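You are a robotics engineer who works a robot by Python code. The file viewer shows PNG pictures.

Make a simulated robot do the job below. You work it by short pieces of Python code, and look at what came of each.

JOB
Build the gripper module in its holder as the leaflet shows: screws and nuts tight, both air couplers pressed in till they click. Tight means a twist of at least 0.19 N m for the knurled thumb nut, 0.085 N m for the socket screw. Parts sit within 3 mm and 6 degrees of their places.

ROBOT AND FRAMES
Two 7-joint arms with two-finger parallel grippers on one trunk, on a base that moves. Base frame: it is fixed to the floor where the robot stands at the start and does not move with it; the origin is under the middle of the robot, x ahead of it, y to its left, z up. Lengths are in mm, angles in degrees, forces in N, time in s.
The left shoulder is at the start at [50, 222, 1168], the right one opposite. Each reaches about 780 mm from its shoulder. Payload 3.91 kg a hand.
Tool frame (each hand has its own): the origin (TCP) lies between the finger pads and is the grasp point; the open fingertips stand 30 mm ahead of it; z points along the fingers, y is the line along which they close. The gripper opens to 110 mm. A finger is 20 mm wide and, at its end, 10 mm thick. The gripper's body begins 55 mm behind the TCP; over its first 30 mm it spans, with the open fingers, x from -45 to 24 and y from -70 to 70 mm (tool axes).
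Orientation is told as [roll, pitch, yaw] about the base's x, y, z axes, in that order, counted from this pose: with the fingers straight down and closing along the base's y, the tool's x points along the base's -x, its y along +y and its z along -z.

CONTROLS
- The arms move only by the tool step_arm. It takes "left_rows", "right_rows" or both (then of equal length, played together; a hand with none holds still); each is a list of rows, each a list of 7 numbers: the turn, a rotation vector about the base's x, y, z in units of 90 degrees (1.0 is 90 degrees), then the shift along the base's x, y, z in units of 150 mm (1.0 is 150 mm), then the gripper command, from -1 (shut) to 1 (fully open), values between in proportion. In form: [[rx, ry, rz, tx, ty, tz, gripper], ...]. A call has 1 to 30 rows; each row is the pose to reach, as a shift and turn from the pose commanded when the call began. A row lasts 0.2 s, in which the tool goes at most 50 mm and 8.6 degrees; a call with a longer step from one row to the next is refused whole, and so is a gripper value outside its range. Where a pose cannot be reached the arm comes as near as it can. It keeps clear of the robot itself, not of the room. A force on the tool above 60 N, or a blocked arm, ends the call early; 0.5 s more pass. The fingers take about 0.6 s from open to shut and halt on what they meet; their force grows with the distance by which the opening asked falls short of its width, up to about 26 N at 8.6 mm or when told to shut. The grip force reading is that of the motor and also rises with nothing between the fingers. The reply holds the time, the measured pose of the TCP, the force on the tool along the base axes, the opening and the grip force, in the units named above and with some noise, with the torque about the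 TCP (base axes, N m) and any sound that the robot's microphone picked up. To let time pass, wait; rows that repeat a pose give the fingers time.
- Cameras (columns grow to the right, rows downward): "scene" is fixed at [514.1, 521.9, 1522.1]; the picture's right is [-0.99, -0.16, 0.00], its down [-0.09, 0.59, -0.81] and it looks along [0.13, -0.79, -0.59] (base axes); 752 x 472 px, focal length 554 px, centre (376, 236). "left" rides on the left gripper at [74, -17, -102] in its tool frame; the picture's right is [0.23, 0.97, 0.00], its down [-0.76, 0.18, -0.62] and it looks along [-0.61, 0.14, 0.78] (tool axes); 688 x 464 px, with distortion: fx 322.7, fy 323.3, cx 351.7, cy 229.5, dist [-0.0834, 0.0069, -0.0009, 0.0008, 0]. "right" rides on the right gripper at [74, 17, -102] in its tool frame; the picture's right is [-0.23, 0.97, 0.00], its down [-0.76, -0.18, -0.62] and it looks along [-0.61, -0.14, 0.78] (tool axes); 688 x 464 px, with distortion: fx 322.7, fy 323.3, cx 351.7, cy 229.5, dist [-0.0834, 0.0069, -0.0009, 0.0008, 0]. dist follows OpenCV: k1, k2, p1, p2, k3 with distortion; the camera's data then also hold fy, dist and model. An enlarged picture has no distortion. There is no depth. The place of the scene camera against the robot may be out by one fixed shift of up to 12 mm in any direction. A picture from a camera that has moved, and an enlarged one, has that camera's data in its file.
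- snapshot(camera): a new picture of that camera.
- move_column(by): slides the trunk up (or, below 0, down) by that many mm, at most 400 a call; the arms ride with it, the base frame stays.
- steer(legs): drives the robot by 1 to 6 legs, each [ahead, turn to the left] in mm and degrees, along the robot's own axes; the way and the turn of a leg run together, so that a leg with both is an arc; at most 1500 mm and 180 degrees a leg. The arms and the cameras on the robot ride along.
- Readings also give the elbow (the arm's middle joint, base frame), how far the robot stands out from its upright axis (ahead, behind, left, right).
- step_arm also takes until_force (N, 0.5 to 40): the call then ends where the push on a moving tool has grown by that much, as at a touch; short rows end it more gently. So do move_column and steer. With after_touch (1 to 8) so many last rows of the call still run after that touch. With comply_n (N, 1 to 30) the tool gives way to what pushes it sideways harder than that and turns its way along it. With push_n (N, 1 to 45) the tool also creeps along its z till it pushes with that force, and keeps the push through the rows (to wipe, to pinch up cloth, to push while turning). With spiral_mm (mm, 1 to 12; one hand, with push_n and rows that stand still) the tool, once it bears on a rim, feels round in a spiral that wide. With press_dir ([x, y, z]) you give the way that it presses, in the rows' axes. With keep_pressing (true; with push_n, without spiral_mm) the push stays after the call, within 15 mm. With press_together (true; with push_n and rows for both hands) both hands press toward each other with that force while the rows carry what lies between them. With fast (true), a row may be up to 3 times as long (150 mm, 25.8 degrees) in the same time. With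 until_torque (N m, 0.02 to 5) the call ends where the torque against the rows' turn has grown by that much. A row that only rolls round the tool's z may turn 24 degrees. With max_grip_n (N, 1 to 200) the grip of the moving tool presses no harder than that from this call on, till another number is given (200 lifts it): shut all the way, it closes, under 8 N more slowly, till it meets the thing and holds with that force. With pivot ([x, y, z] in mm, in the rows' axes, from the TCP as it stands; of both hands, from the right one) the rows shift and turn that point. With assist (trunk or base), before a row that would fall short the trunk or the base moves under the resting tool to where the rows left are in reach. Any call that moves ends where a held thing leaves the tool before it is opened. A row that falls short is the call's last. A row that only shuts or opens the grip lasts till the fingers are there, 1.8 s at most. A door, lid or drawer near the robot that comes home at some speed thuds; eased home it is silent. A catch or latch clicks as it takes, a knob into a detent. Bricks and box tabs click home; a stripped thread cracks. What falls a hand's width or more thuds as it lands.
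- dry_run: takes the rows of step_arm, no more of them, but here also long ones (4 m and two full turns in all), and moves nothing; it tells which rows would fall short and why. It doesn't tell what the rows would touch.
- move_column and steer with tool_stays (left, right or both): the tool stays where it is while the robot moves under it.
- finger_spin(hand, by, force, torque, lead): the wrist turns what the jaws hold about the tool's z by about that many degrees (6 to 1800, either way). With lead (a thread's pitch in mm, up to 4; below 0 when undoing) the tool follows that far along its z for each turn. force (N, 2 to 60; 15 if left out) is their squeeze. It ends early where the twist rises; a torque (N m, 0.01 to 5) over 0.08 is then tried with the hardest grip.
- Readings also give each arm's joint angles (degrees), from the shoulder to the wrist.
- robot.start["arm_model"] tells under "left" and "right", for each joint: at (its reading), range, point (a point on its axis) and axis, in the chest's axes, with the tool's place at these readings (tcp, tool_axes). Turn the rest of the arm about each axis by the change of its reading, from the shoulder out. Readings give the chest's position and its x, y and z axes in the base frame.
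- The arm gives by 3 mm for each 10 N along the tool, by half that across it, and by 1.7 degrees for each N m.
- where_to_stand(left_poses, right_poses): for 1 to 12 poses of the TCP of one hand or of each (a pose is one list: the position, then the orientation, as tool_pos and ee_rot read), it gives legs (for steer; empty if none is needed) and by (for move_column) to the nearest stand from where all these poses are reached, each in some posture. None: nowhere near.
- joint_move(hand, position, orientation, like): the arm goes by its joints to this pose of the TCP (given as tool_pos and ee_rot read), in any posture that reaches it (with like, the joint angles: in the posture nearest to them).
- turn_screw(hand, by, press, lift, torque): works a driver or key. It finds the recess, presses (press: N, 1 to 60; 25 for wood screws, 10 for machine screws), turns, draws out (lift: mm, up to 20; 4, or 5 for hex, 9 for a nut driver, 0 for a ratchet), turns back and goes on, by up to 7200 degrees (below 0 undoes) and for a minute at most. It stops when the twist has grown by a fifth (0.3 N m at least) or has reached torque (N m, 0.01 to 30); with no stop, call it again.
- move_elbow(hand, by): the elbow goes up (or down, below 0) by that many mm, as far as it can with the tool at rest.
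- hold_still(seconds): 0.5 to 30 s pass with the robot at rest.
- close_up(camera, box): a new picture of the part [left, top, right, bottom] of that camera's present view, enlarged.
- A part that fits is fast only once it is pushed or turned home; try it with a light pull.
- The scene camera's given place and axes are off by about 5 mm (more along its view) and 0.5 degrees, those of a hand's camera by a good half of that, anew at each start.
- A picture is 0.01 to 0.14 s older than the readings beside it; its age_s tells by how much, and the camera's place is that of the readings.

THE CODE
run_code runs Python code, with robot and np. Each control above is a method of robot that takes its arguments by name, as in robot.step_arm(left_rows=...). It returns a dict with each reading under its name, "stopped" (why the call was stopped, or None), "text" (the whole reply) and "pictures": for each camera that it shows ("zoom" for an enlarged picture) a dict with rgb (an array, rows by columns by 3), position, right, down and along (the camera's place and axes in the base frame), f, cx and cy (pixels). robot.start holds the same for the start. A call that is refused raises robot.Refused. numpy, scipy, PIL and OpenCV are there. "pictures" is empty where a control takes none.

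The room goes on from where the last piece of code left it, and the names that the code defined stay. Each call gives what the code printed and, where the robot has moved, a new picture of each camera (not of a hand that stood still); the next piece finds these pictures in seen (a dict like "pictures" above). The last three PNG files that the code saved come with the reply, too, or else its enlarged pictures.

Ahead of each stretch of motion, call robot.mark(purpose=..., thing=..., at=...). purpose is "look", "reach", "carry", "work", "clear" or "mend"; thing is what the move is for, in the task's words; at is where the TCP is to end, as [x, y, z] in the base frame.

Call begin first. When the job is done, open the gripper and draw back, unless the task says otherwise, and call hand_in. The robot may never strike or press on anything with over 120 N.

Request:
begin()

```text
The code runs in /workdir/runs/start0.
t: 0.0
left_tool_pos: [334.5, -65.6, 1162.1]
left_ee_rot: [0.1, 0.0, 0.1]
left_force: [-0.1, 0.2, 0.6]
left_ft_torque: [0.02, 0.01, 0.0]
left_gripper_width: 109.9
left_grasp_force: 0.1
left_joint angles: [121.9, 3.3, -88.8, 89.0, -58.1, 93.2, -93.0]
left_elbow: [305.6, 222.0, 1322.4]
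right_tool_pos: [293.1, -361.2, 1100.8]
right_ee_rot: [0.0, 0.1, 0.0]
right_force: [0.1, 0.2, 0.7]
right_ft_torque: [0.02, -0.01, -0.02]
right_gripper_width: 109.8
right_grasp_force: 0.1
right_joint angles: [52.8, 85.4, -23.8, 125.0, -74.7, 115.2, -138.6]
right_elbow: [86.5, -517.2, 1162.3]
trunk travel left (down, up): [-410.0, 72.0]
robot x, y, heading: [-0.4, 2.5, -0.2]
stands out: [383.0, 293.0, 293.0, 583.0]
chest position: [-0.6, -0.4, 1168.0]
chest axes: [[1.0, 0.0, 0.0], [0.0, 1.0, 0.0], [0.0, 0.0, 1.0]]
at 0 s; pictures: scene, right, left
```

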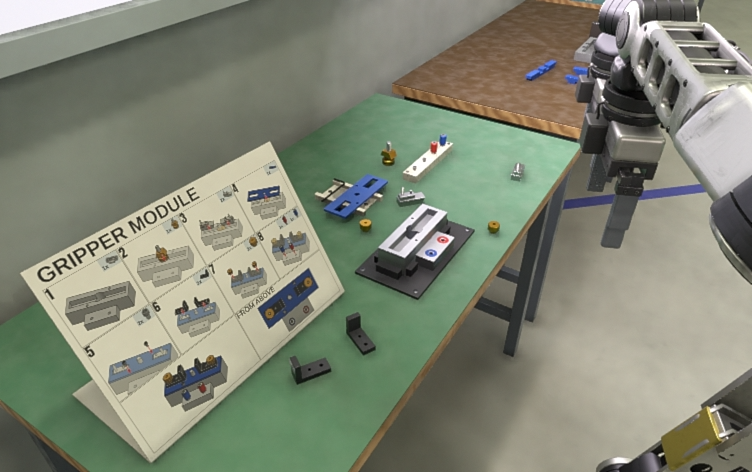

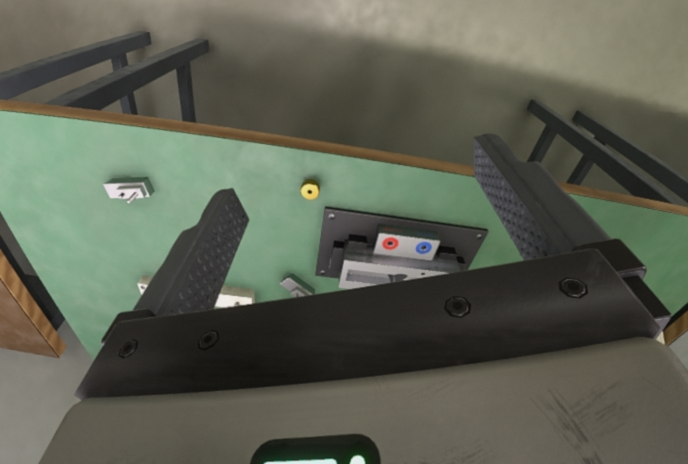

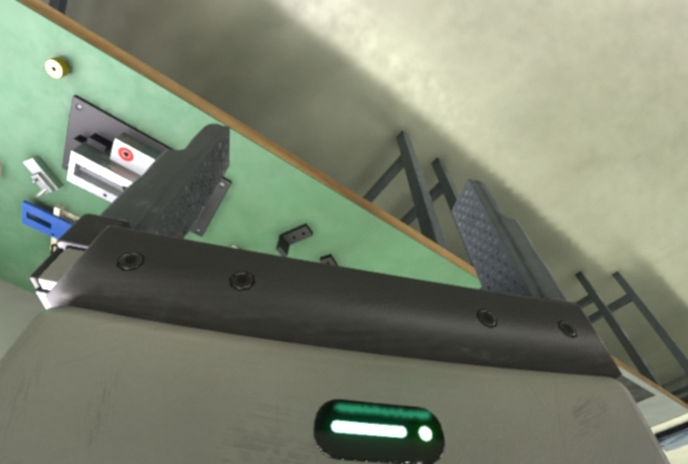

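```python
from PIL import Image
def save(p,name):
    Image.fromarray(p['rgb']).save(name)
def cu(cam,box,name=None):
    r=robot.close_up(camera=cam,box=box)
    p=r['pictures']['zoom']
    if name: save(p,name)
    return p
p=cu('scene',[10,130,360,470],'a.png')
print({k:v for k,v in p.items() if k!='rgb'},p['rgb'].shape)
p=cu('scene',[30,220,210,350],'b.png')
p=cu('scene',[160,150,320,280],'c.png')
print(robot.start.keys())
print(robot.start['arm_model'])
```

```text
{'position': array([ 514.1,  521.9, 1522.1]), 'right': array([-0.9872, -0.1592,  0.    ]), 'down': array([-0.0945,  0.5857, -0.805 ]), 'along': array([ 0.1282, -0.7948, -0.5932]), 'f': 768.6, 'cx': 522.0, 'cy': 147.2, 'age_s': 0.024} (472, 752, 3)
dict_keys(['stopped', 'text', 't', 'left_tool_pos', 'left_ee_rot', 'left_force', 'left_ft_torque', 'left_gripper_width', 'left_grasp_force', 'left_joint angles', 'left_elbow', 'right_tool_pos', 'right_ee_rot', 'right_force', 'right_ft_torque', 'right_gripper_width', 'right_grasp_force', 'right_joint angles', 'right_elbow', 'trunk travel left (down, up)', 'robot x, y, heading', 'stands out', 'chest position', 'chest axes', 'pictures', 'arm_model'])
{'left': {'at': [121.92, 3.34, -88.83, 89.03, -58.13, 93.24, -92.97], 'range': [[-66.0, 170.0], [-23.0, 147.0], [-147.0, 147.0], [2.0, 144.0], [-164.0, 164.0], [-115.0, 115.0], [-172.0, 172.0]], 'point': [[50.0, 157.8, 0.0], [50.0, 222.2, 0.0], [125.7, 227.4, 47.1], [303.0, 219.6, 158.0], [324.8, 129.2, 173.8], [335.1, -66.0, 185.0], [335.1, -66.0, 130.0]], 'axis': [[0.0, -1.0, 0.0], [-0.5287, 0.0, 0.8488], [-0.8474, -0.0582, -0.5278], [0.5296, -0.0204, -0.848], [-0.0529, 0.997, -0.057], [0.9986, 0.053, -0.0002], [0.0002, 0.0005, 1.0]], 'slides': [False, False, False, False, False, False, False], 'tcp': [335.1, -66.1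, -5.0], 'tool_axes': [[-1.0, -0.0012, 0.0002], [-0.0012, 1.0, -0.0005], [-0.0002, -0.0005, -1.0]]}, 'right': {'at': [52.76, 85.41, -23.76, 125.03, -74.69, 115.16, -138.6], 'range': [[-66.0, 170.0], [-23.0, 147.0], [-147.0, 147.0], [2.0, 144.0], [-164.0, 164.0], [-115.0, 115.0], [-172.0, 172.0]], 'point': [[50.0, -157.8, 0.0], [50.0, -222.2, 0.0], [55.7, -311.2, -4.3], [86.5, -518.2, -4.7], [160.1, -479.0, 39.3], [293.0, -361.8, 122.6], [293.0, -361.8, 67.6]], 'axis': [[0.0, -1.0, 0.0], [-0.6052, 0.0, -0.7961], [0.0638, -0.9968, -0.0485], [-0.4824, -0.0733, 0.8729], [0.6788, 0.5986, 0.4254], [-0.6614, 0.75, 0.0], [0.0002, 0.0001, -1.0]], 'slides': [False, False, False, False, False, False, False], 'tcp': [293.0, -361.8, -67.4], 'tool_axes': [[-1.0, -0.0001, -0.0002], [-0.0001, 1.0, 0.0001], [0.0002, 0.0001, -1.0]]}}
at 0 s; pictures: a.png, b.png, c.png
```

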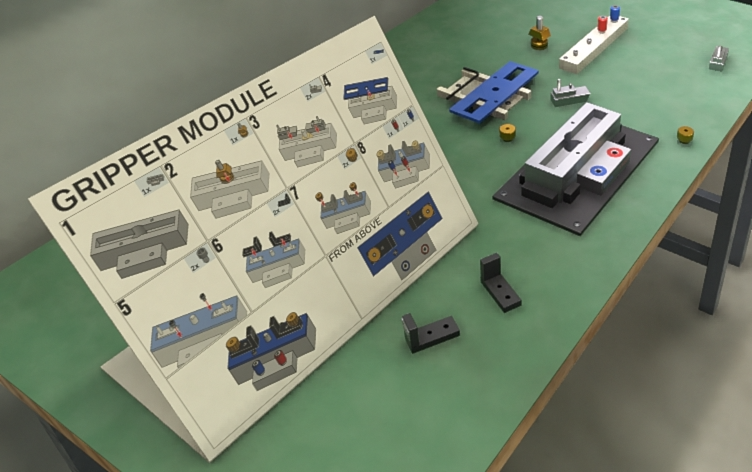

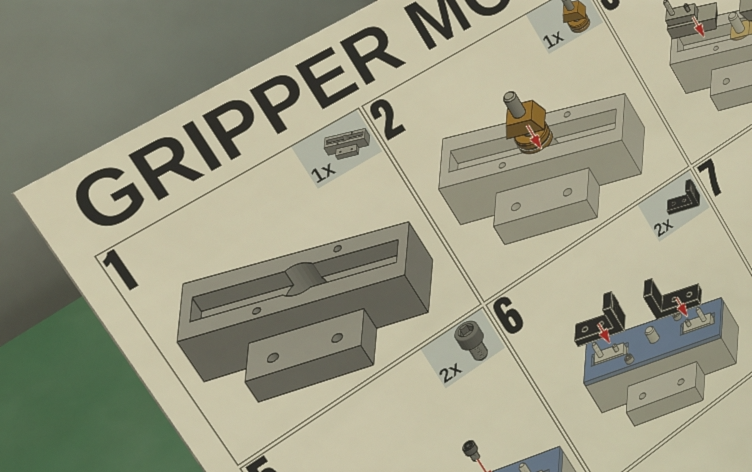

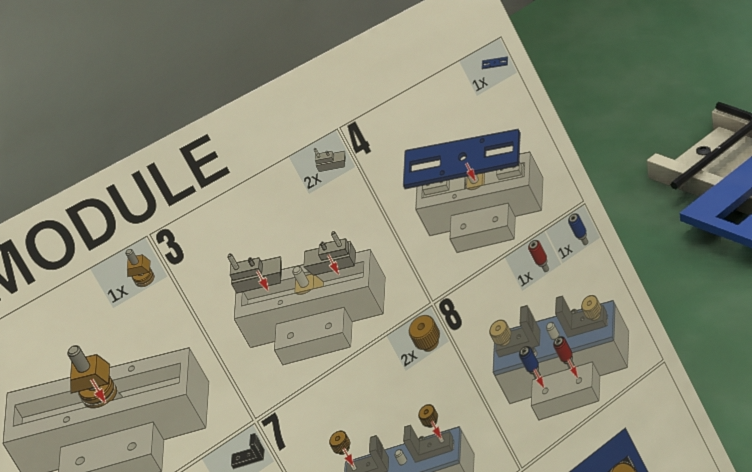

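```python
p=cu('scene',[125,230,205,300],'a.png')
p=cu('scene',[185,200,260,260],'b.png')
p=cu('scene',[230,170,305,230],'c.png')
```

```text
at 0 s; pictures: a.png, b.png, c.png
```

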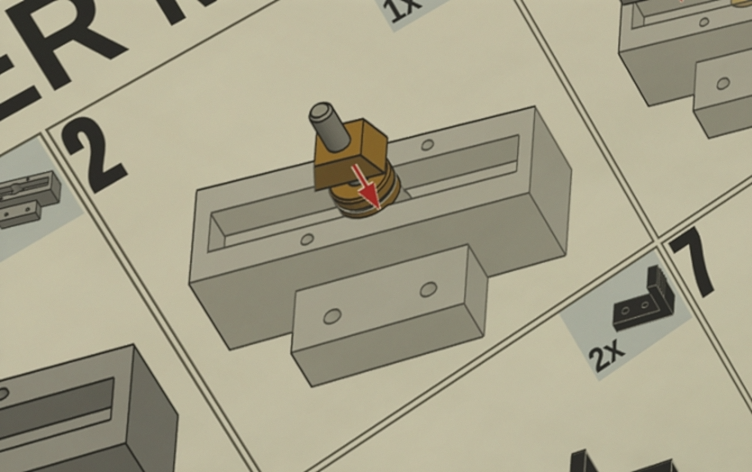

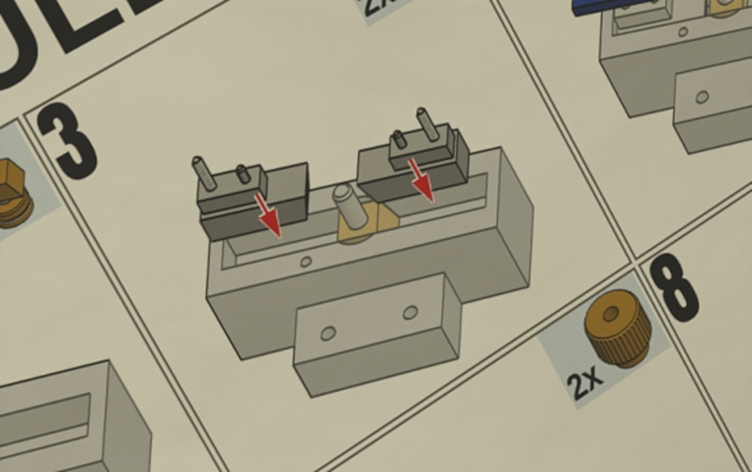

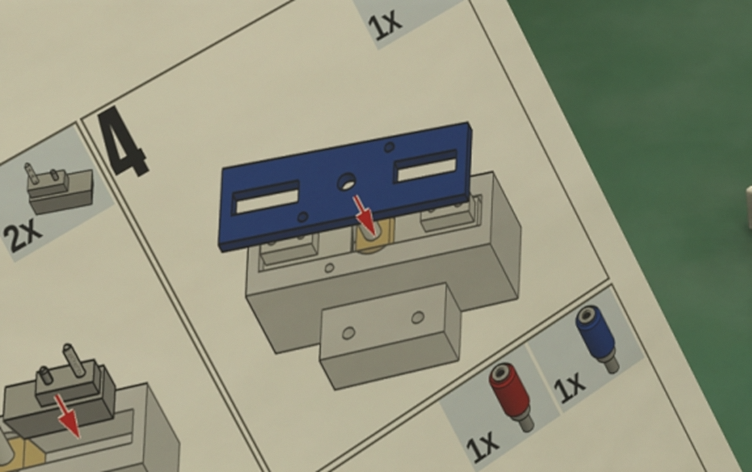

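```python
p=cu('scene',[90,320,200,400],'a.png')
p=cu('scene',[165,255,285,345],'b.png')
p=cu('scene',[250,200,325,275],'c.png')
```

```text
at 0 s; pictures: a.png, b.png, c.png
```

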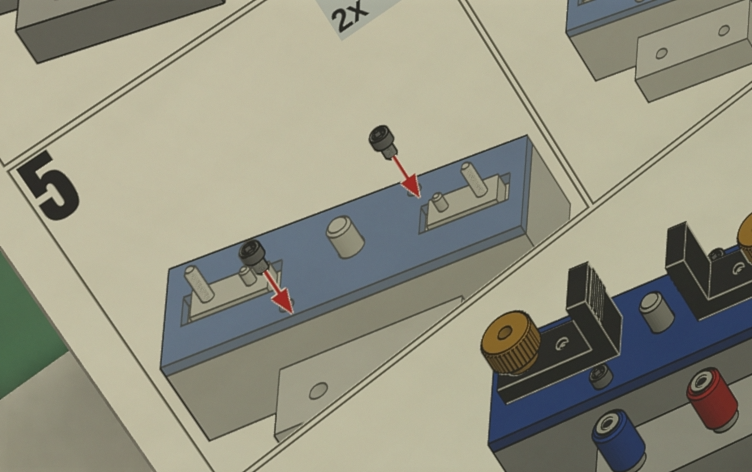

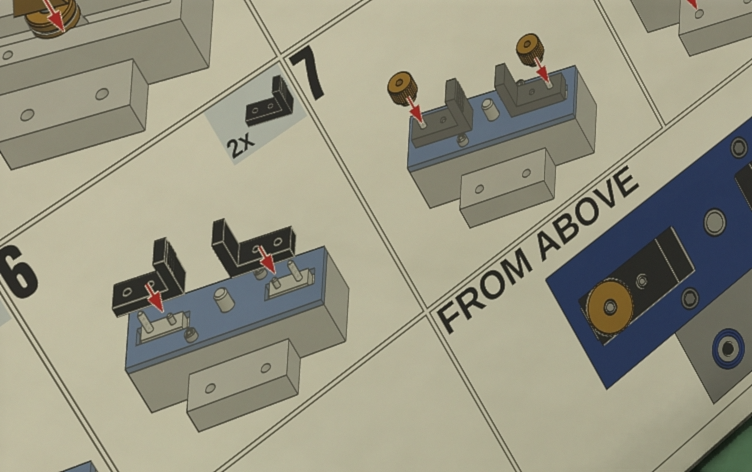

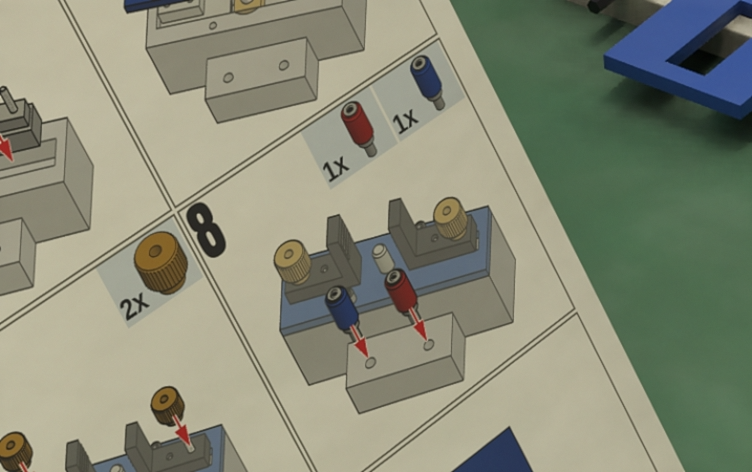

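```python
p=cu('scene',[150,345,245,420],'a.png')
p=cu('scene',[245,260,335,340],'b.png')
p=cu('scene',[300,120,540,310],'c.png')
```

```text
at 0 s; pictures: a.png, b.png, c.png
```

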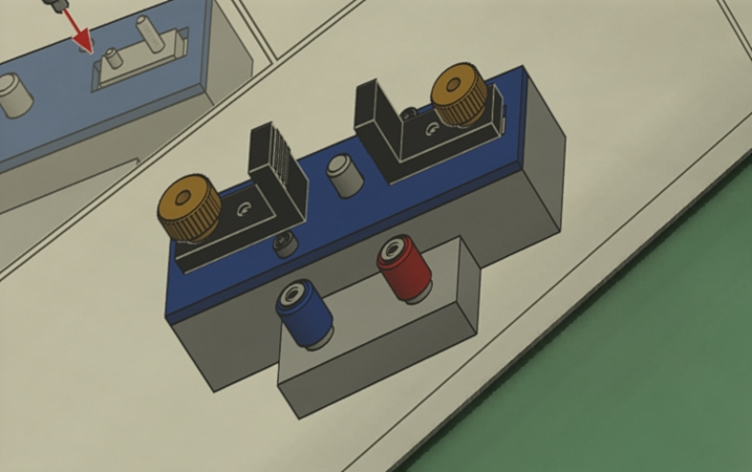

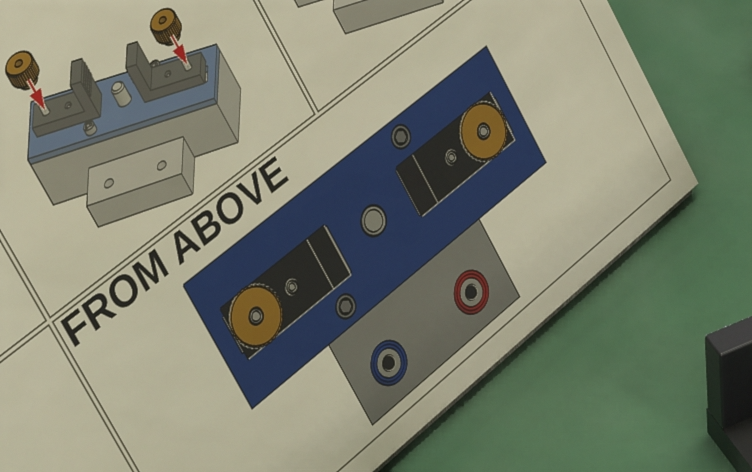

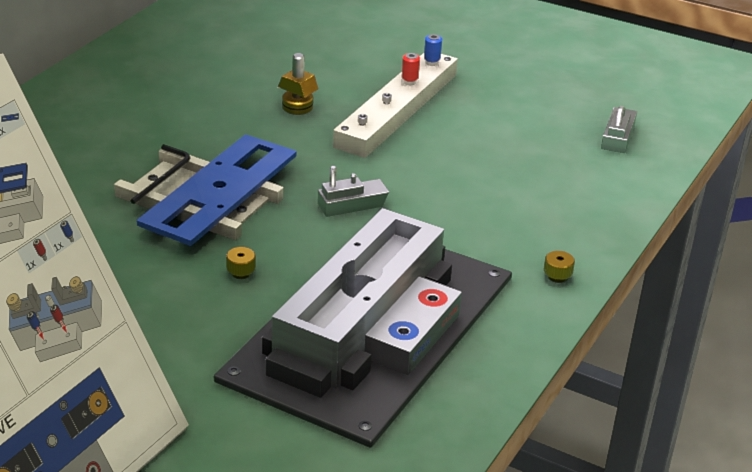

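```python
p=cu('scene',[308,165,398,235],'a.png')
p=cu('scene',[372,125,462,210],'b.png')
p=cu('scene',[350,195,480,305],'c.png')
```

```text
at 0 s; pictures: a.png, b.png, c.png
```

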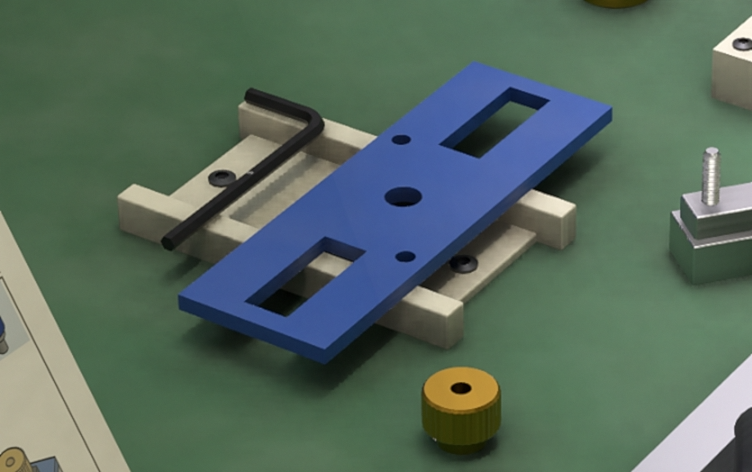

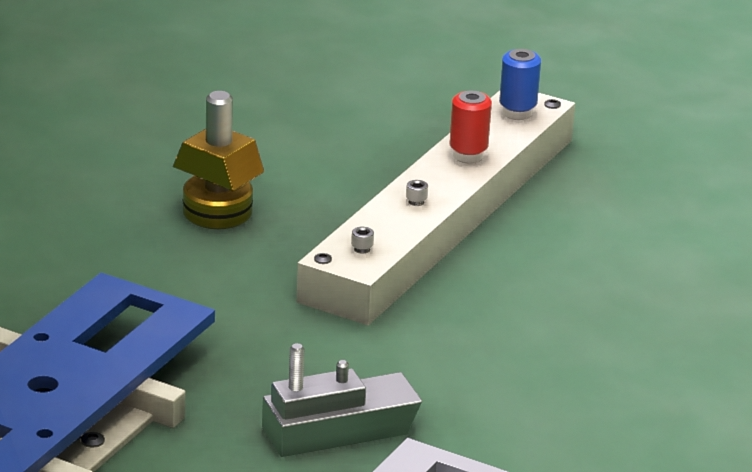

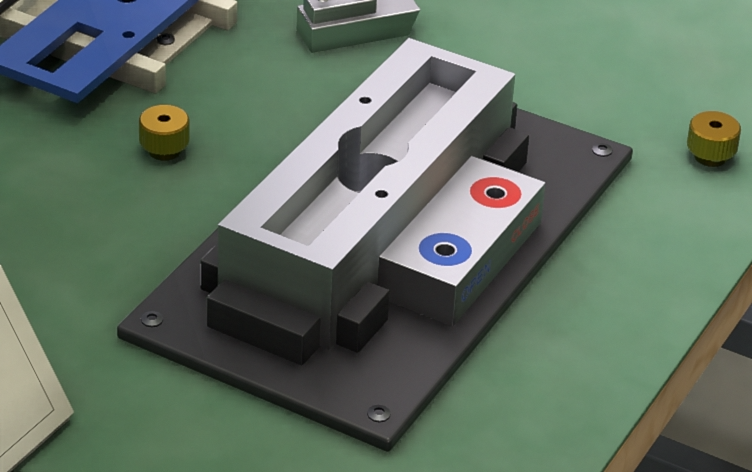

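```python
p=cu('scene',[280,305,390,395],'a.png')
p=cu('right',[260,170,500,310],'b.png')
p=cu('right',[80,150,200,230],'c.png')
for c in ['scene','left','right']:
    print({k:v for k,v in robot.start['pictures'][c].items() if k!='rgb'})
```

```text
{'position': array([ 514.1,  521.9, 1522.1]), 'right': array([-0.9872, -0.1592,  0.    ]), 'down': array([-0.0945,  0.5857, -0.805 ]), 'along': array([ 0.1282, -0.7948, -0.5932]), 'f': 553.6, 'cx': 376.0, 'cy': 236.0, 'age_s': 0.024}
{'position': array([ 261.6,  -83.2, 1265.1]), 'right': array([-2.289e-01,  9.735e-01,  7.000e-04]), 'down': array([0.7617, 0.1787, 0.6228]), 'along': array([ 0.6061,  0.1431, -0.7825]), 'f': 322.7, 'cx': 351.7, 'cy': 229.5, 'fy': 323.3, 'dist': array([-0.0834,  0.0069, -0.0009,  0.0008,  0.    ]), 'model': 'radial', 'age_s': 0.029}
{'position': array([ 221.5, -345.8, 1202.9]), 'right': array([2.269e-01, 9.740e-01, 9.000e-04]), 'down': array([ 0.7619, -0.1781,  0.6226]), 'along': array([ 0.6065, -0.1405, -0.7825]), 'f': 322.7, 'cx': 351.7, 'cy': 229.5, 'fy': 323.3, 'dist': array([-0.0834,  0.0069, -0.0009,  0.0008,  0.    ]), 'model': 'radial', 'age_s': 0.035}
at 0 s; pictures: a.png, b.png, c.png
```

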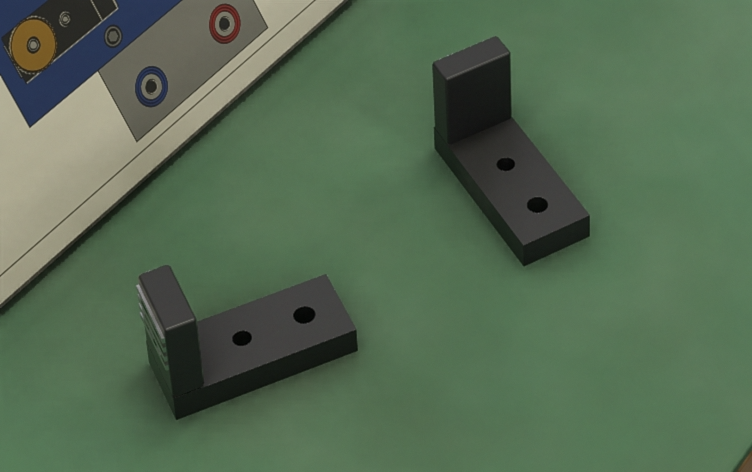

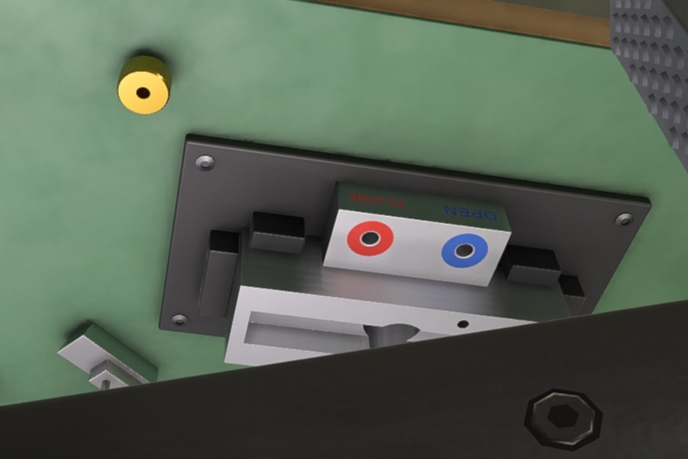

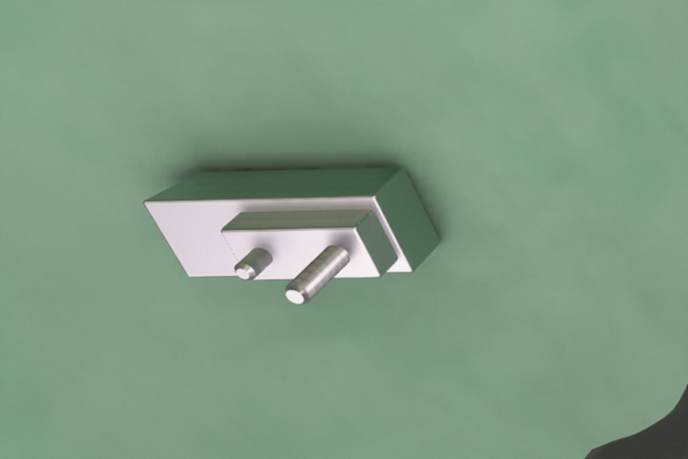

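```python
import cv2, pickle
from scipy.spatial.transform import Rotation as Rot
from scipy.optimize import least_squares
np.set_printoptions(precision=2,suppress=True)
def ray(p,u,v):
    fx=p['f'];fy=p.get('fy',fx)
    if 'dist' in p and p['dist'] is not None and np.any(p['dist']):
        K=np.array([[fx,0,p['cx']],[0,fy,p['cy']],[0,0,1]])
        x,y=cv2.undistortPoints(np.array([[[u,v]]],float),K,np.array(p['dist'],float))[0,0]
    else:
        x=(u-p['cx'])/fx;y=(v-p['cy'])/fy
    d=x*np.array(p['right'])+y*np.array(p['down'])+np.array(p['along'])
    return np.array(p['position'],float),d/np.linalg.norm(d)
def onz(p,u,v,z):
    o,d=ray(p,u,v);return o+d*(z-o[2])/d[2]
def tri(rays):
    A=np.zeros((3,3));b=np.zeros(3)
    for o,d in rays:
        M=np.eye(3)-np.outer(d,d);A+=M;b+=M@o
    X=np.linalg.solve(A,b)
    return X,[round(float(np.linalg.norm(np.cross(X-o,d))),2) for o,d in rays]
P={}
P['sH']=cu('scene',[350,195,480,305])
P['rH']=cu('right',[260,170,500,310])
P['lH']=cu('left',[10,40,250,250],'a.png')
P['lF']=cu('left',[250,200,370,280],'b.png')
P['rS']=cu('right',[120,250,330,330],'c.png')
for k in P: print(k,{a:b for a,b in P[k].items() if a not in('rgb',)})
```

```text
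sH {'position': array([ 514.1,  521.9, 1522.1]), 'right': array([-0.99, -0.16,  0.  ]), 'down': array([-0.09,  0.59, -0.81]), 'along': array([ 0.13, -0.79, -0.59]), 'f': 2375.6, 'cx': 208.7, 'cy': 175.9, 'age_s': 0.024}
rH {'position': array([ 221.5, -345.8, 1202.9]), 'right': array([0.23, 0.97, 0.  ]), 'down': array([ 0.76, -0.18,  0.62]), 'along': array([ 0.61, -0.14, -0.78]), 'f': 907.8, 'cx': 261.2, 'cy': 198.7, 'age_s': 0.035}
lH {'position': array([ 261.6,  -83.2, 1265.1]), 'right': array([-0.23,  0.97,  0.  ]), 'down': array([0.76, 0.18, 0.62]), 'along': array([ 0.61,  0.14, -0.78]), 'f': 611.2, 'cx': 812.0, 'cy': 414.4, 'age_s': 0.029}
lF {'position': array([ 261.6,  -83.2, 1265.1]), 'right': array([-0.23,  0.97,  0.  ]), 'down': array([0.76, 0.18, 0.62]), 'along': array([ 0.61,  0.14, -0.78]), 'f': 1830.4, 'cx': 583.7, 'cy': 168.7, 'age_s': 0.029}
rS {'position': array([ 221.5, -345.8, 1202.9]), 'right': array([0.23, 0.97, 0.  ]), 'down': array([ 0.76, -0.18,  0.62]), 'along': array([ 0.61, -0.14, -0.78]), 'f': 991.9, 'cx': 754.7, 'cy': 34.1, 'age_s': 0.035}
at 0 s; pictures: a.png, b.png, c.png
```

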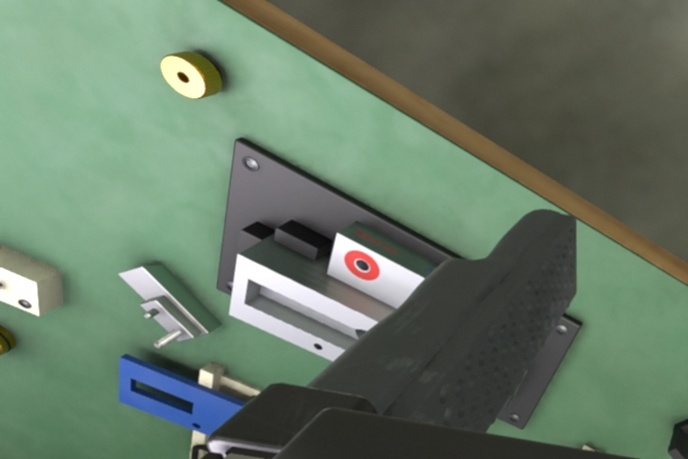

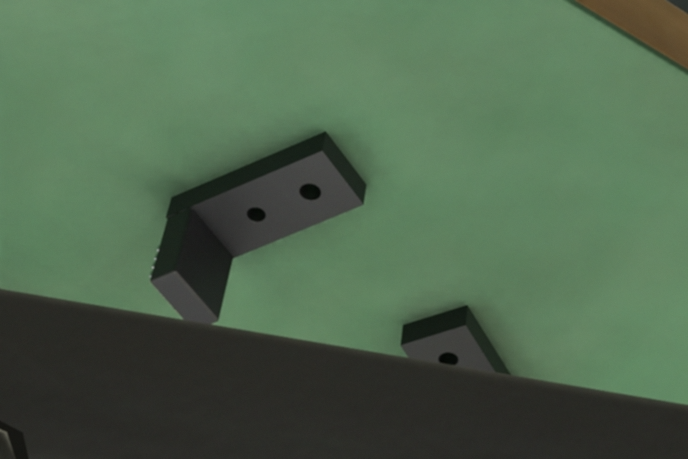

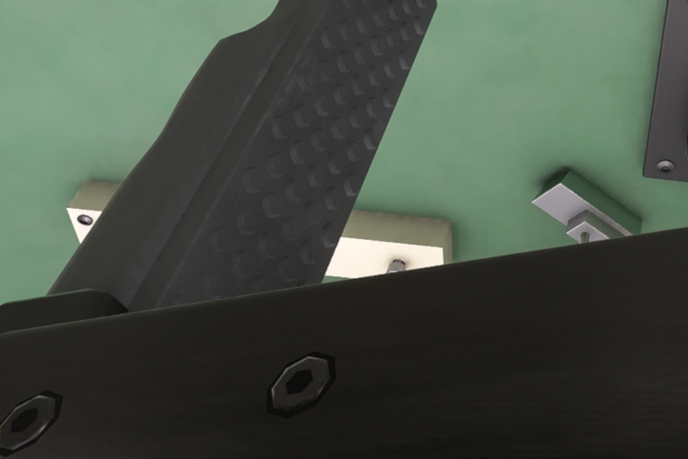

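```python
P['sF']=cu('scene',[280,305,390,395])
P['sA']=cu('scene',[308,165,398,235])
P['sB']=cu('scene',[372,125,462,210])
P['rJ']=cu('right',[80,150,200,230])
P['sJ']=cu('scene',[490,150,545,195],'a.png')
F={'red':{'sH':(495.5,192.5),'rH':(370,238.5),'lH':(362,265)},
'blue':{'sH':(445,249.5),'rH':(464.5,250.5)},
'nutR':{'sH':(715.5,124),'rH':(143,93),'lH':(182.5,77)},
'bolt1':{'sH':(602,149),'rH':(205,162.5),'lH':(251,163.5)},
'bolt2':{'sH':(378.5,412.5),'rH':(625,219.5),'lH':(562,329)},
'bolt3':{'sH':(151.5,318.5),'lH':(515,417.5)},
'holeN':{'sH':(381,193.5),'rH':(463,324)},
'holeF':{'sH':(365,100),'lH':(318,346.5)},
'c1':{'sH':(515,73.5),'rH':(240,286),'lH':(238,254)},
'c2':{'sH':(408.5,38.5),'rH':(224.5,362),'lH':(229.5,315)},
'f1h1':{'sF':(506,164),'lF':(256,214)},
'f1h2':{'sF':(537,204.5),'lF':(310,191.5)},
'f2h2':{'sF':(304,315),'lF':(448,358.5)},
}
for k,o in F.items():
    X,e=tri([ray(P[c],*uv) for c,uv in o.items()])
    print(k,X,e)
    if len(o)==3: print('   hands only',tri([ray(P[c],*uv) for c,uv in o.items() if c[0]!='s']))
```

```text
red [ 520.73 -357.97  863.42] [7.01, 2.08, 8.65]
   hands only (array([ 526.45, -359.14,  851.62]), [4.22, 4.22])
blue [ 541.02 -316.35  865.83] [2.6, 2.6]
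nutR [ 419.73 -443.71  854.12] [6.48, 2.6, 8.77]
   hands only (array([ 425.31, -449.23,  838.09]), [4.07, 4.07])
bolt1 [ 472.23 -429.99  841.98] [7.33, 2.33, 9.21]
   hands only (array([ 478.64, -434.29,  826.43]), [4.24, 4.24])
bolt2 [ 559.32 -227.57  839.21] [6.87, 1.99, 8.42]
   hands only (array([ 564.06, -225.7 ,  828.94]), [4.29, 4.29])
bolt3 [ 663.39 -268.63  841.59] [8.58, 8.58]
holeN [ 571.17 -323.73  887.25] [3.17, 3.17]
holeF [ 583.61 -386.11  887.62] [8.45, 8.45]
c1 [ 517.45 -423.08  885.34] [7.75, 1.92, 9.21]
   hands only (array([ 523.91, -426.14,  872.79]), [4.37, 4.37])
c2 [ 570.08 -444.89  884.94] [8.37, 1.44, 9.08]
   hands only (array([ 576.79, -447.8 ,  873.21]), [4.1, 4.1])
f1h1 [ 637.89 -101.57  840.8 ] [6.95, 6.95]
f1h2 [625.27 -86.7  840.7 ] [6.83, 6.83]
f2h2 [686.6  -33.12 839.25] [7.07, 7.07]
at 0 s; pictures: a.png
```

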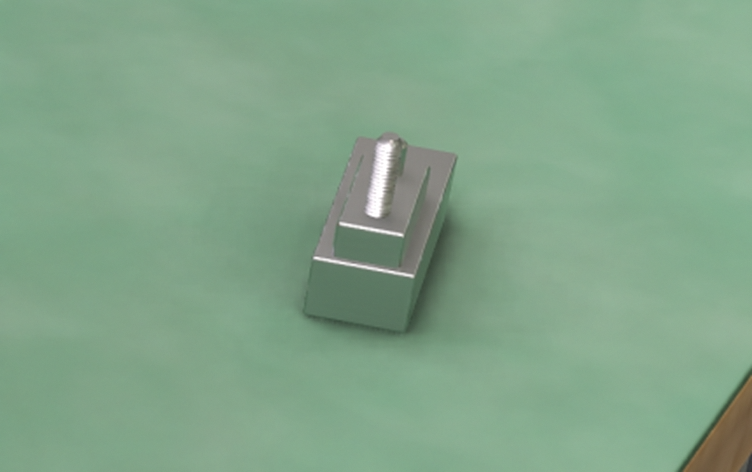

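```python
for i in range(3):
    r=robot.snapshot(camera='right')
    print(r.keys())
    print({a:b for a,b in r['pictures']['right'].items() if a in('position','right','down','along','age_s')})
print(r['text'])
np.set_printoptions(precision=4,suppress=True)
for c in ['left','right']:
    p=robot.start['pictures'][c]; print(p['right'],p['down'],p['along'])
np.set_printoptions(precision=2,suppress=True)
P['rf1']=cu('right',[160,170,280,270],'a.png')
P['rf2']=cu('right',[450,120,570,220],'b.png')
print([m for m in dir(robot) if not m.startswith('_')])
```

```text
dict_keys(['stopped', 'text', 'taken', 'pictures'])
{'position': array([ 221.5, -345.8, 1202.9]), 'right': array([0.23, 0.97, 0.  ]), 'down': array([ 0.76, -0.18,  0.62]), 'along': array([ 0.61, -0.14, -0.78]), 'age_s': 0.035}
dict_keys(['stopped', 'text', 'taken', 'pictures'])
{'position': array([ 221.5, -345.8, 1202.9]), 'right': array([0.23, 0.97, 0.  ]), 'down': array([ 0.76, -0.18,  0.62]), 'along': array([ 0.61, -0.14, -0.78]), 'age_s': 0.035}
dict_keys(['stopped', 'text', 'taken', 'pictures'])
{'position': array([ 221.5, -345.8, 1202.9]), 'right': array([0.23, 0.97, 0.  ]), 'down': array([ 0.76, -0.18,  0.62]), 'along': array([ 0.61, -0.14, -0.78]), 'age_s': 0.035}
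taken
[-0.2289  0.9735  0.0007] [0.7617 0.1787 0.6228] [ 0.6061  0.1431 -0.7825]
[0.2269 0.974  0.0009] [ 0.7619 -0.1781  0.6226] [ 0.6065 -0.1405 -0.7825]
['Refused', 'start']
at 0 s; pictures: a.png, b.png
```

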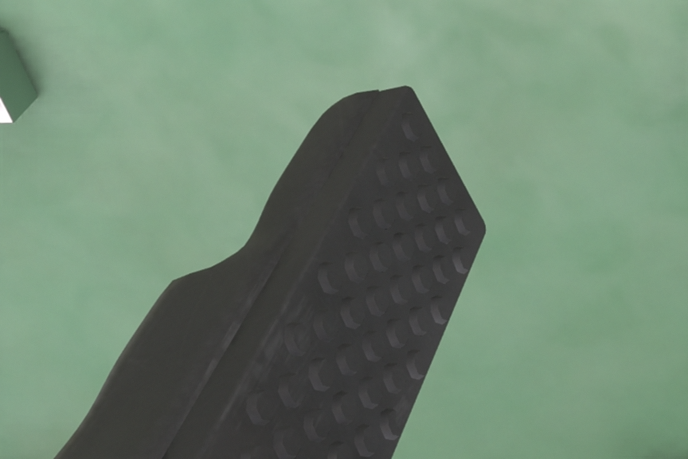

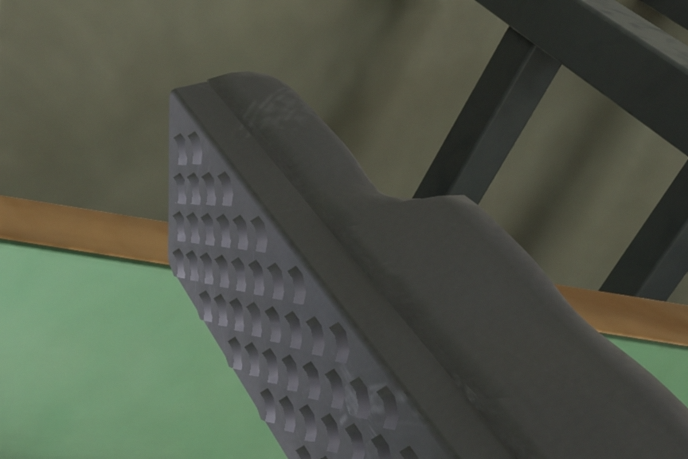

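```python
R0=np.diag([-1.,1,-1])
def Rtool(rpy): return Rot.from_euler('xyz',rpy,degrees=True).as_matrix()@R0
tcpR=np.array([293.0,-361.6,1100.7])
for k,uvs,yy in [('rf1',[(411,83),(487,230)],-55),('rf2',[(171,88),(169.5,271)],55)]:
    for uv in uvs:
        o,d=ray(P[k],*uv); o=R0.T@(o-tcpR); d=R0.T@d
        print(k,'cam',o,'on y',o+d*(yy-o[1])/d[1],'on z30',o+d*(30-o[2])/d[2])
P['lf1']=cu('left',[150,110,270,210],'a.png')
P['lf2']=cu('left',[430,165,550,265],'b.png')
cu('scene',[560,120,700,260],'c.png');
```

```text
rf1 cam [  71.5   15.8 -102.2] on y [  9.32 -55.    25.49] on z30 [  7.12 -57.5   30.  ]
rf1 cam [  71.5   15.8 -102.2] on y [ -9.63 -55.    24.9 ] on z30 [-12.89 -57.84  30.  ]
rf2 cam [  71.5   15.8 -102.2] on y [ 7.22 55.   29.4 ] on z30 [ 6.93 55.18 30.  ]
rf2 cam [  71.5   15.8 -102.2] on y [-13.4   55.    29.44] on z30 [-13.77  55.17  30.  ]
at 0 s; pictures: a.png, b.png, c.png
```

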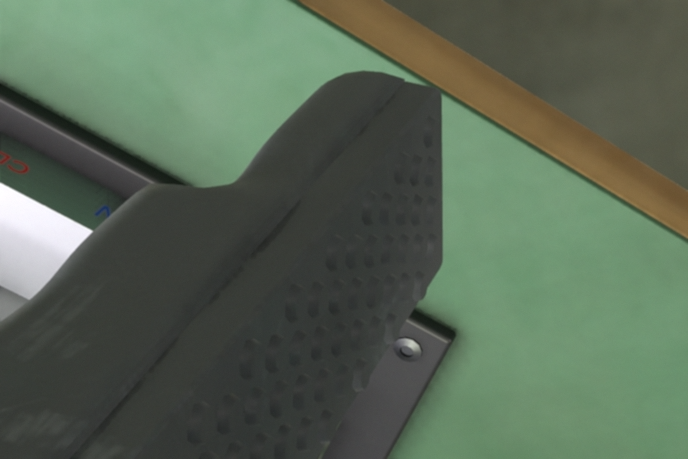

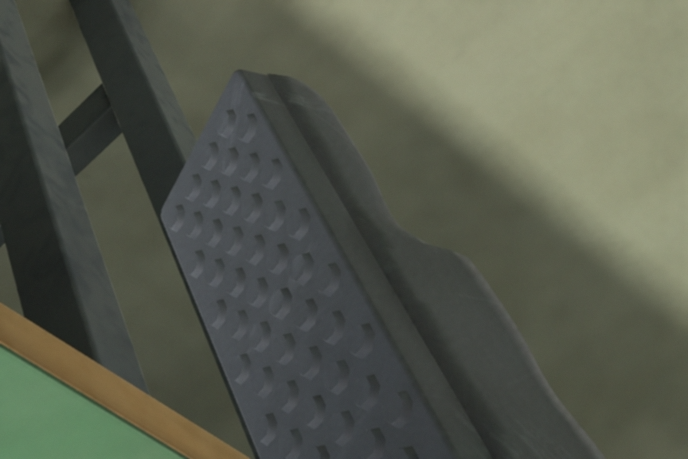

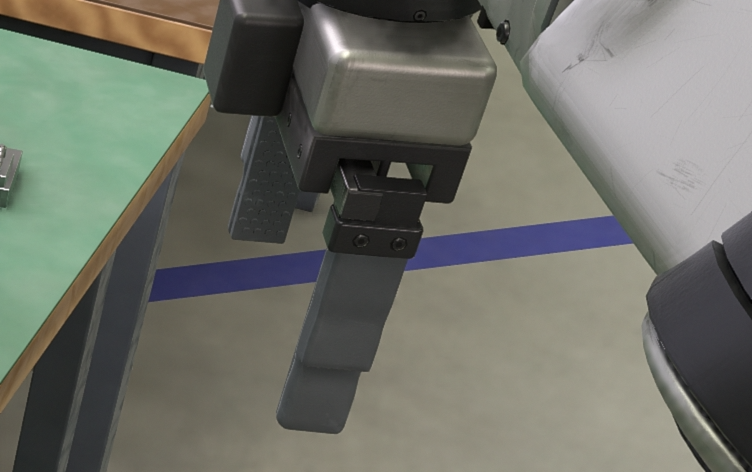

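```python
def Rcam(p):
    M=np.array([p['right'],p['down'],p['along']],float).T
    U,_,Vt=np.linalg.svd(M);return U@Vt
def norm_xy(p,u,v):
    fx=p['f'];fy=p.get('fy',fx)
    if p.get('dist') is not None and np.any(p['dist']):
        K=np.array([[fx,0,p['cx']],[0,fy,p['cy']],[0,0,1]])
        return cv2.undistortPoints(np.array([[[u,v]]],float),K,np.array(p['dist'],float))[0,0]
    return np.array([(u-p['cx'])/fx,(v-p['cy'])/fy])
F['j2tip']={'sJ':(390,141),'rJ':(295,296)}
F['j2c1']={'sJ':(314,257),'rJ':(412,271)}
F['j2c2']={'sJ':(414,275),'rJ':(374,196)}
F['j1tip']={'sB':(296,347),'lH':(156,346)}
F['j1c1']={'sB':(402,373),'lH':(119,274),'rH':(57,353)}
names=list(F)
X0=np.array([tri([ray(P[c],*uv) for c,uv in F[k].items()])[0] for k in names])
for k,x in zip(names,X0):
    if k[0]=='j': print(k,tri([ray(P[c],*uv) for c,uv in F[k].items()]))
del F['j1c1']; names=list(F); X0=X0[:len(names)]
ci={'s':0,'l':1,'r':2}
def res(x):
    E=x[:18].reshape(3,6);X=x[18:].reshape(-1,3);out=[]
    for k,Xk in zip(names,X):
        for c,uv in F[k].items():
            p=P[c];e=E[ci[c[0]]]
            R=Rot.from_rotvec(np.radians(e[3:])).as_matrix()@Rcam(p);o=p['position']+e[:3]
            q=R.T@(Xk-o);out+=list((q[:2]/q[2]-norm_xy(p,*uv))*p['f']/1.0)
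    out+=list(E[0]/[8,8,8,.4,.4,.4])+list(E[1]/[2,2,2,.2,.2,.2])+list(E[2]/[2,2,2,.2,.2,.2])
    d=dict(zip(names,X))
    for a,b in [('bolt1','bolt2'),('bolt2','bolt3'),('red','blue'),('c1','c2'),('c1','holeN'),('c1','holeF'),('f1h1','f2h2')]:
        out.append((d[a][2]-d[b][2])/0.2)
    return np.array(out)
s=least_squares(res,np.r_[np.zeros(18),X0.ravel()])
E=s.x[:18].reshape(3,6);print(E,s.cost)
for k,x in zip(names,s.x[18:].reshape(-1,3)):print(k,x)
def corr(p,e):
    q=dict(p);R=Rot.from_rotvec(np.radians(e[3:])).as_matrix()@Rcam(p)
    q['position']=p['position']+e[:3];q['right'],q['down'],q['along']=R.T;return q
S=corr(robot.start['pictures']['scene'],E[0])
zt=s.x[18:].reshape(-1,3)[names.index('f1h1')][2]-8
print('zt',zt)
for n,uv in {'edge1':(578,143),'edge2':(350,470),'backcorner':(374,94),'piston':(389,162),'blk1':(410,178),'blk2':(449,146),'cover':(356,205),'key':(333,197),'nutL':(365.5,229),'leafR':(344,293),'leafL':(152,461),'leftedge':(0,402)}.items(): print(n,onz(S,*uv,zt))
for n,uv in {'leg1':(510,354),'leg2':(528,318)}.items(): print(n,onz(S,*uv,0))
Rr=corr(robot.start['pictures']['right'],E[2])
for n,uv in {'leg1':(205,45),'leg2':(148,38),'leg3':(531,104),'leg4':(578,115)}.items(): print(n,onz(Rr,*uv,0))
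```

```text
j2tip (array([ 364.58, -660.14,  887.89]), [2.73, 2.73])
j2c1 (array([ 377.3 , -653.89,  860.38]), [2.98, 2.98])
j2c2 (array([ 355.67, -648.37,  861.26]), [2.68, 2.68])
j1tip (array([ 619.36, -513.77,  878.04]), [9.16, 9.16])
j1c1 (array([ 579.92, -548.06,  848.69]), [9.06, 10.13, 1.62])
[[ 1.18  2.21 -6.04  0.38  0.24  0.27]
 [ 1.27 -0.94  2.52 -0.13 -0.19  0.02]
 [-1.35  0.81 -2.15  0.11  0.05 -0.02]] 8.727686623126097
red [ 525.83 -359.01  853.87]
blue [ 545.19 -313.07  853.86]
nutR [ 423.91 -447.49  842.71]
bolt1 [ 477.15 -433.08  830.84]
bolt2 [ 564.36 -226.16  830.82]
bolt3 [ 670.9  -270.56  830.82]
holeN [ 575.65 -320.54  875.65]
holeF [ 590.87 -391.62  875.66]
c1 [ 522.78 -425.45  875.66]
c2 [ 575.8  -447.18  875.66]
f1h1 [ 644.24 -100.28  831.14]
f1h2 [631.43 -85.15 831.17]
f2h2 [692.53 -30.39 831.12]
j2tip [ 368.14 -672.94  867.21]
j2c1 [ 381.02 -665.45  839.6 ]
j2c2 [ 358.86 -660.65  839.87]
j1tip [ 627.   -521.13  865.84]
zt 823.140630466091
edge1 [ 195.8  -895.07  823.14]
edge2 [613.69 130.35 823.14]
backcorner [  794.67 -1132.12   823.14]
piston [ 683.81 -705.39  823.14]
blk1 [ 622.02 -635.83  823.14]
blk2 [ 538.43 -818.52  823.14]
cover [ 728.58 -497.5   823.14]
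key [ 787.24 -521.23  823.14]
nutL [ 690.98 -410.57  823.14]
leafR [ 694.21 -207.62  823.14]
leafL [880.26 161.97 823.14]
leftedge [1148.83  110.82  823.14]
leg1 [ 257.3  -863.72    0.  ]
leg2 [  184.53 -1057.22     0.  ]
leg1 [ 263.54 -860.7     0.  ]
leg2 [  188.46 -1042.37     0.  ]
leg3 [720.01 230.94   0.  ]
leg4 [800.26 422.45   0.  ]
at 0 s; pictures: none, as the robot has not moved
```

```python
rp=[[684,-705,900,0,0,-23],[684,-705,980,0,0,-23],[583,-356,905,0,0,67],[583,-356,1000,0,0,67],[620,-525,870,0,0,-60],[368,-680,870,0,0,80],[725,-490,865,0,0,67],[550,-780,885,0,0,-23],[424,-447,858,0,0,-23],[690,-410,858,0,0,-23],[526,-359,890,0,0,-23],[785,-510,865,0,0,67]]
lp=[[655,-115,870,0,0,40],[730,-25,870,0,0,-80],[598,-320,935,0,0,-113],[570,-390,935,0,0,-23]]
r=robot.where_to_stand(right_poses=rp);print(r['text'])
r=robot.where_to_stand(right_poses=rp[:-1]);print(r['text'])
r=robot.where_to_stand(right_poses=rp,left_poses=lp*3);print(r['text'])
for a in [950,1000,1050,1100]:
    n=np.array([.926,-.377]);t=np.array([.377,.926]);q=a*n-300*t
    r=robot.where_to_stand(right_poses=[[q[0],q[1],900,0,0,-23]]);print(a,r['text'])
```

```text
legs: [[0.0, -80.5], [456.2, 0.0], [0.0, 140.5]]
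by: -300.0
legs: [[0.0, -78.7], [382.4, 0.0], [0.0, 108.7]]
by: 0.0
legs: None
by: None
950 legs: [[0.0, -53.1], [375.0, 0.0], [0.0, 68.1]]
by: 0.0
1000 legs: [[0.0, -53.1], [375.0, 0.0], [0.0, 113.1]]
by: -100.0
1050 legs: [[0.0, -53.1], [375.0, 0.0], [0.0, 113.1]]
by: -100.0
1100 legs: None
by: None
at 0 s; pictures: scene
```

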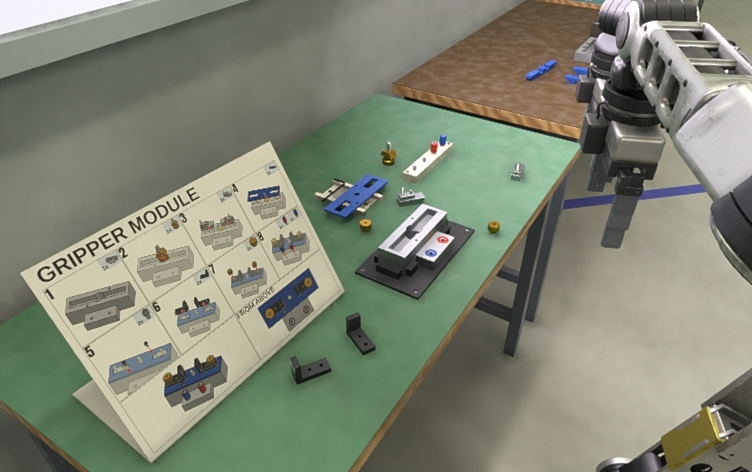

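```python
P['sPis']=cu('scene',[364,137,414,169],'a.png')
P['sH1']=cu('scene',[372,222,442,268],'b.png')
P['sH2']=cu('scene',[395,198,465,244],'c.png')
P['sJ1']=cu('scene',[388,180,436,210])
P['sScr']=cu('scene',[398,150,446,182])
P['sCpl']=cu('scene',[416,130,462,160])
P['sCov']=cu('scene',[312,168,396,224])
P['sF1']=cu('scene',[326,310,398,358])
P['sF2']=cu('scene',[280,350,342,390])
P['sNL']=cu('scene',[348,214,384,237])
P['sNR']=cu('scene',[476,216,512,239])
```

```text
at 0 s; pictures: a.png, b.png, c.png
```

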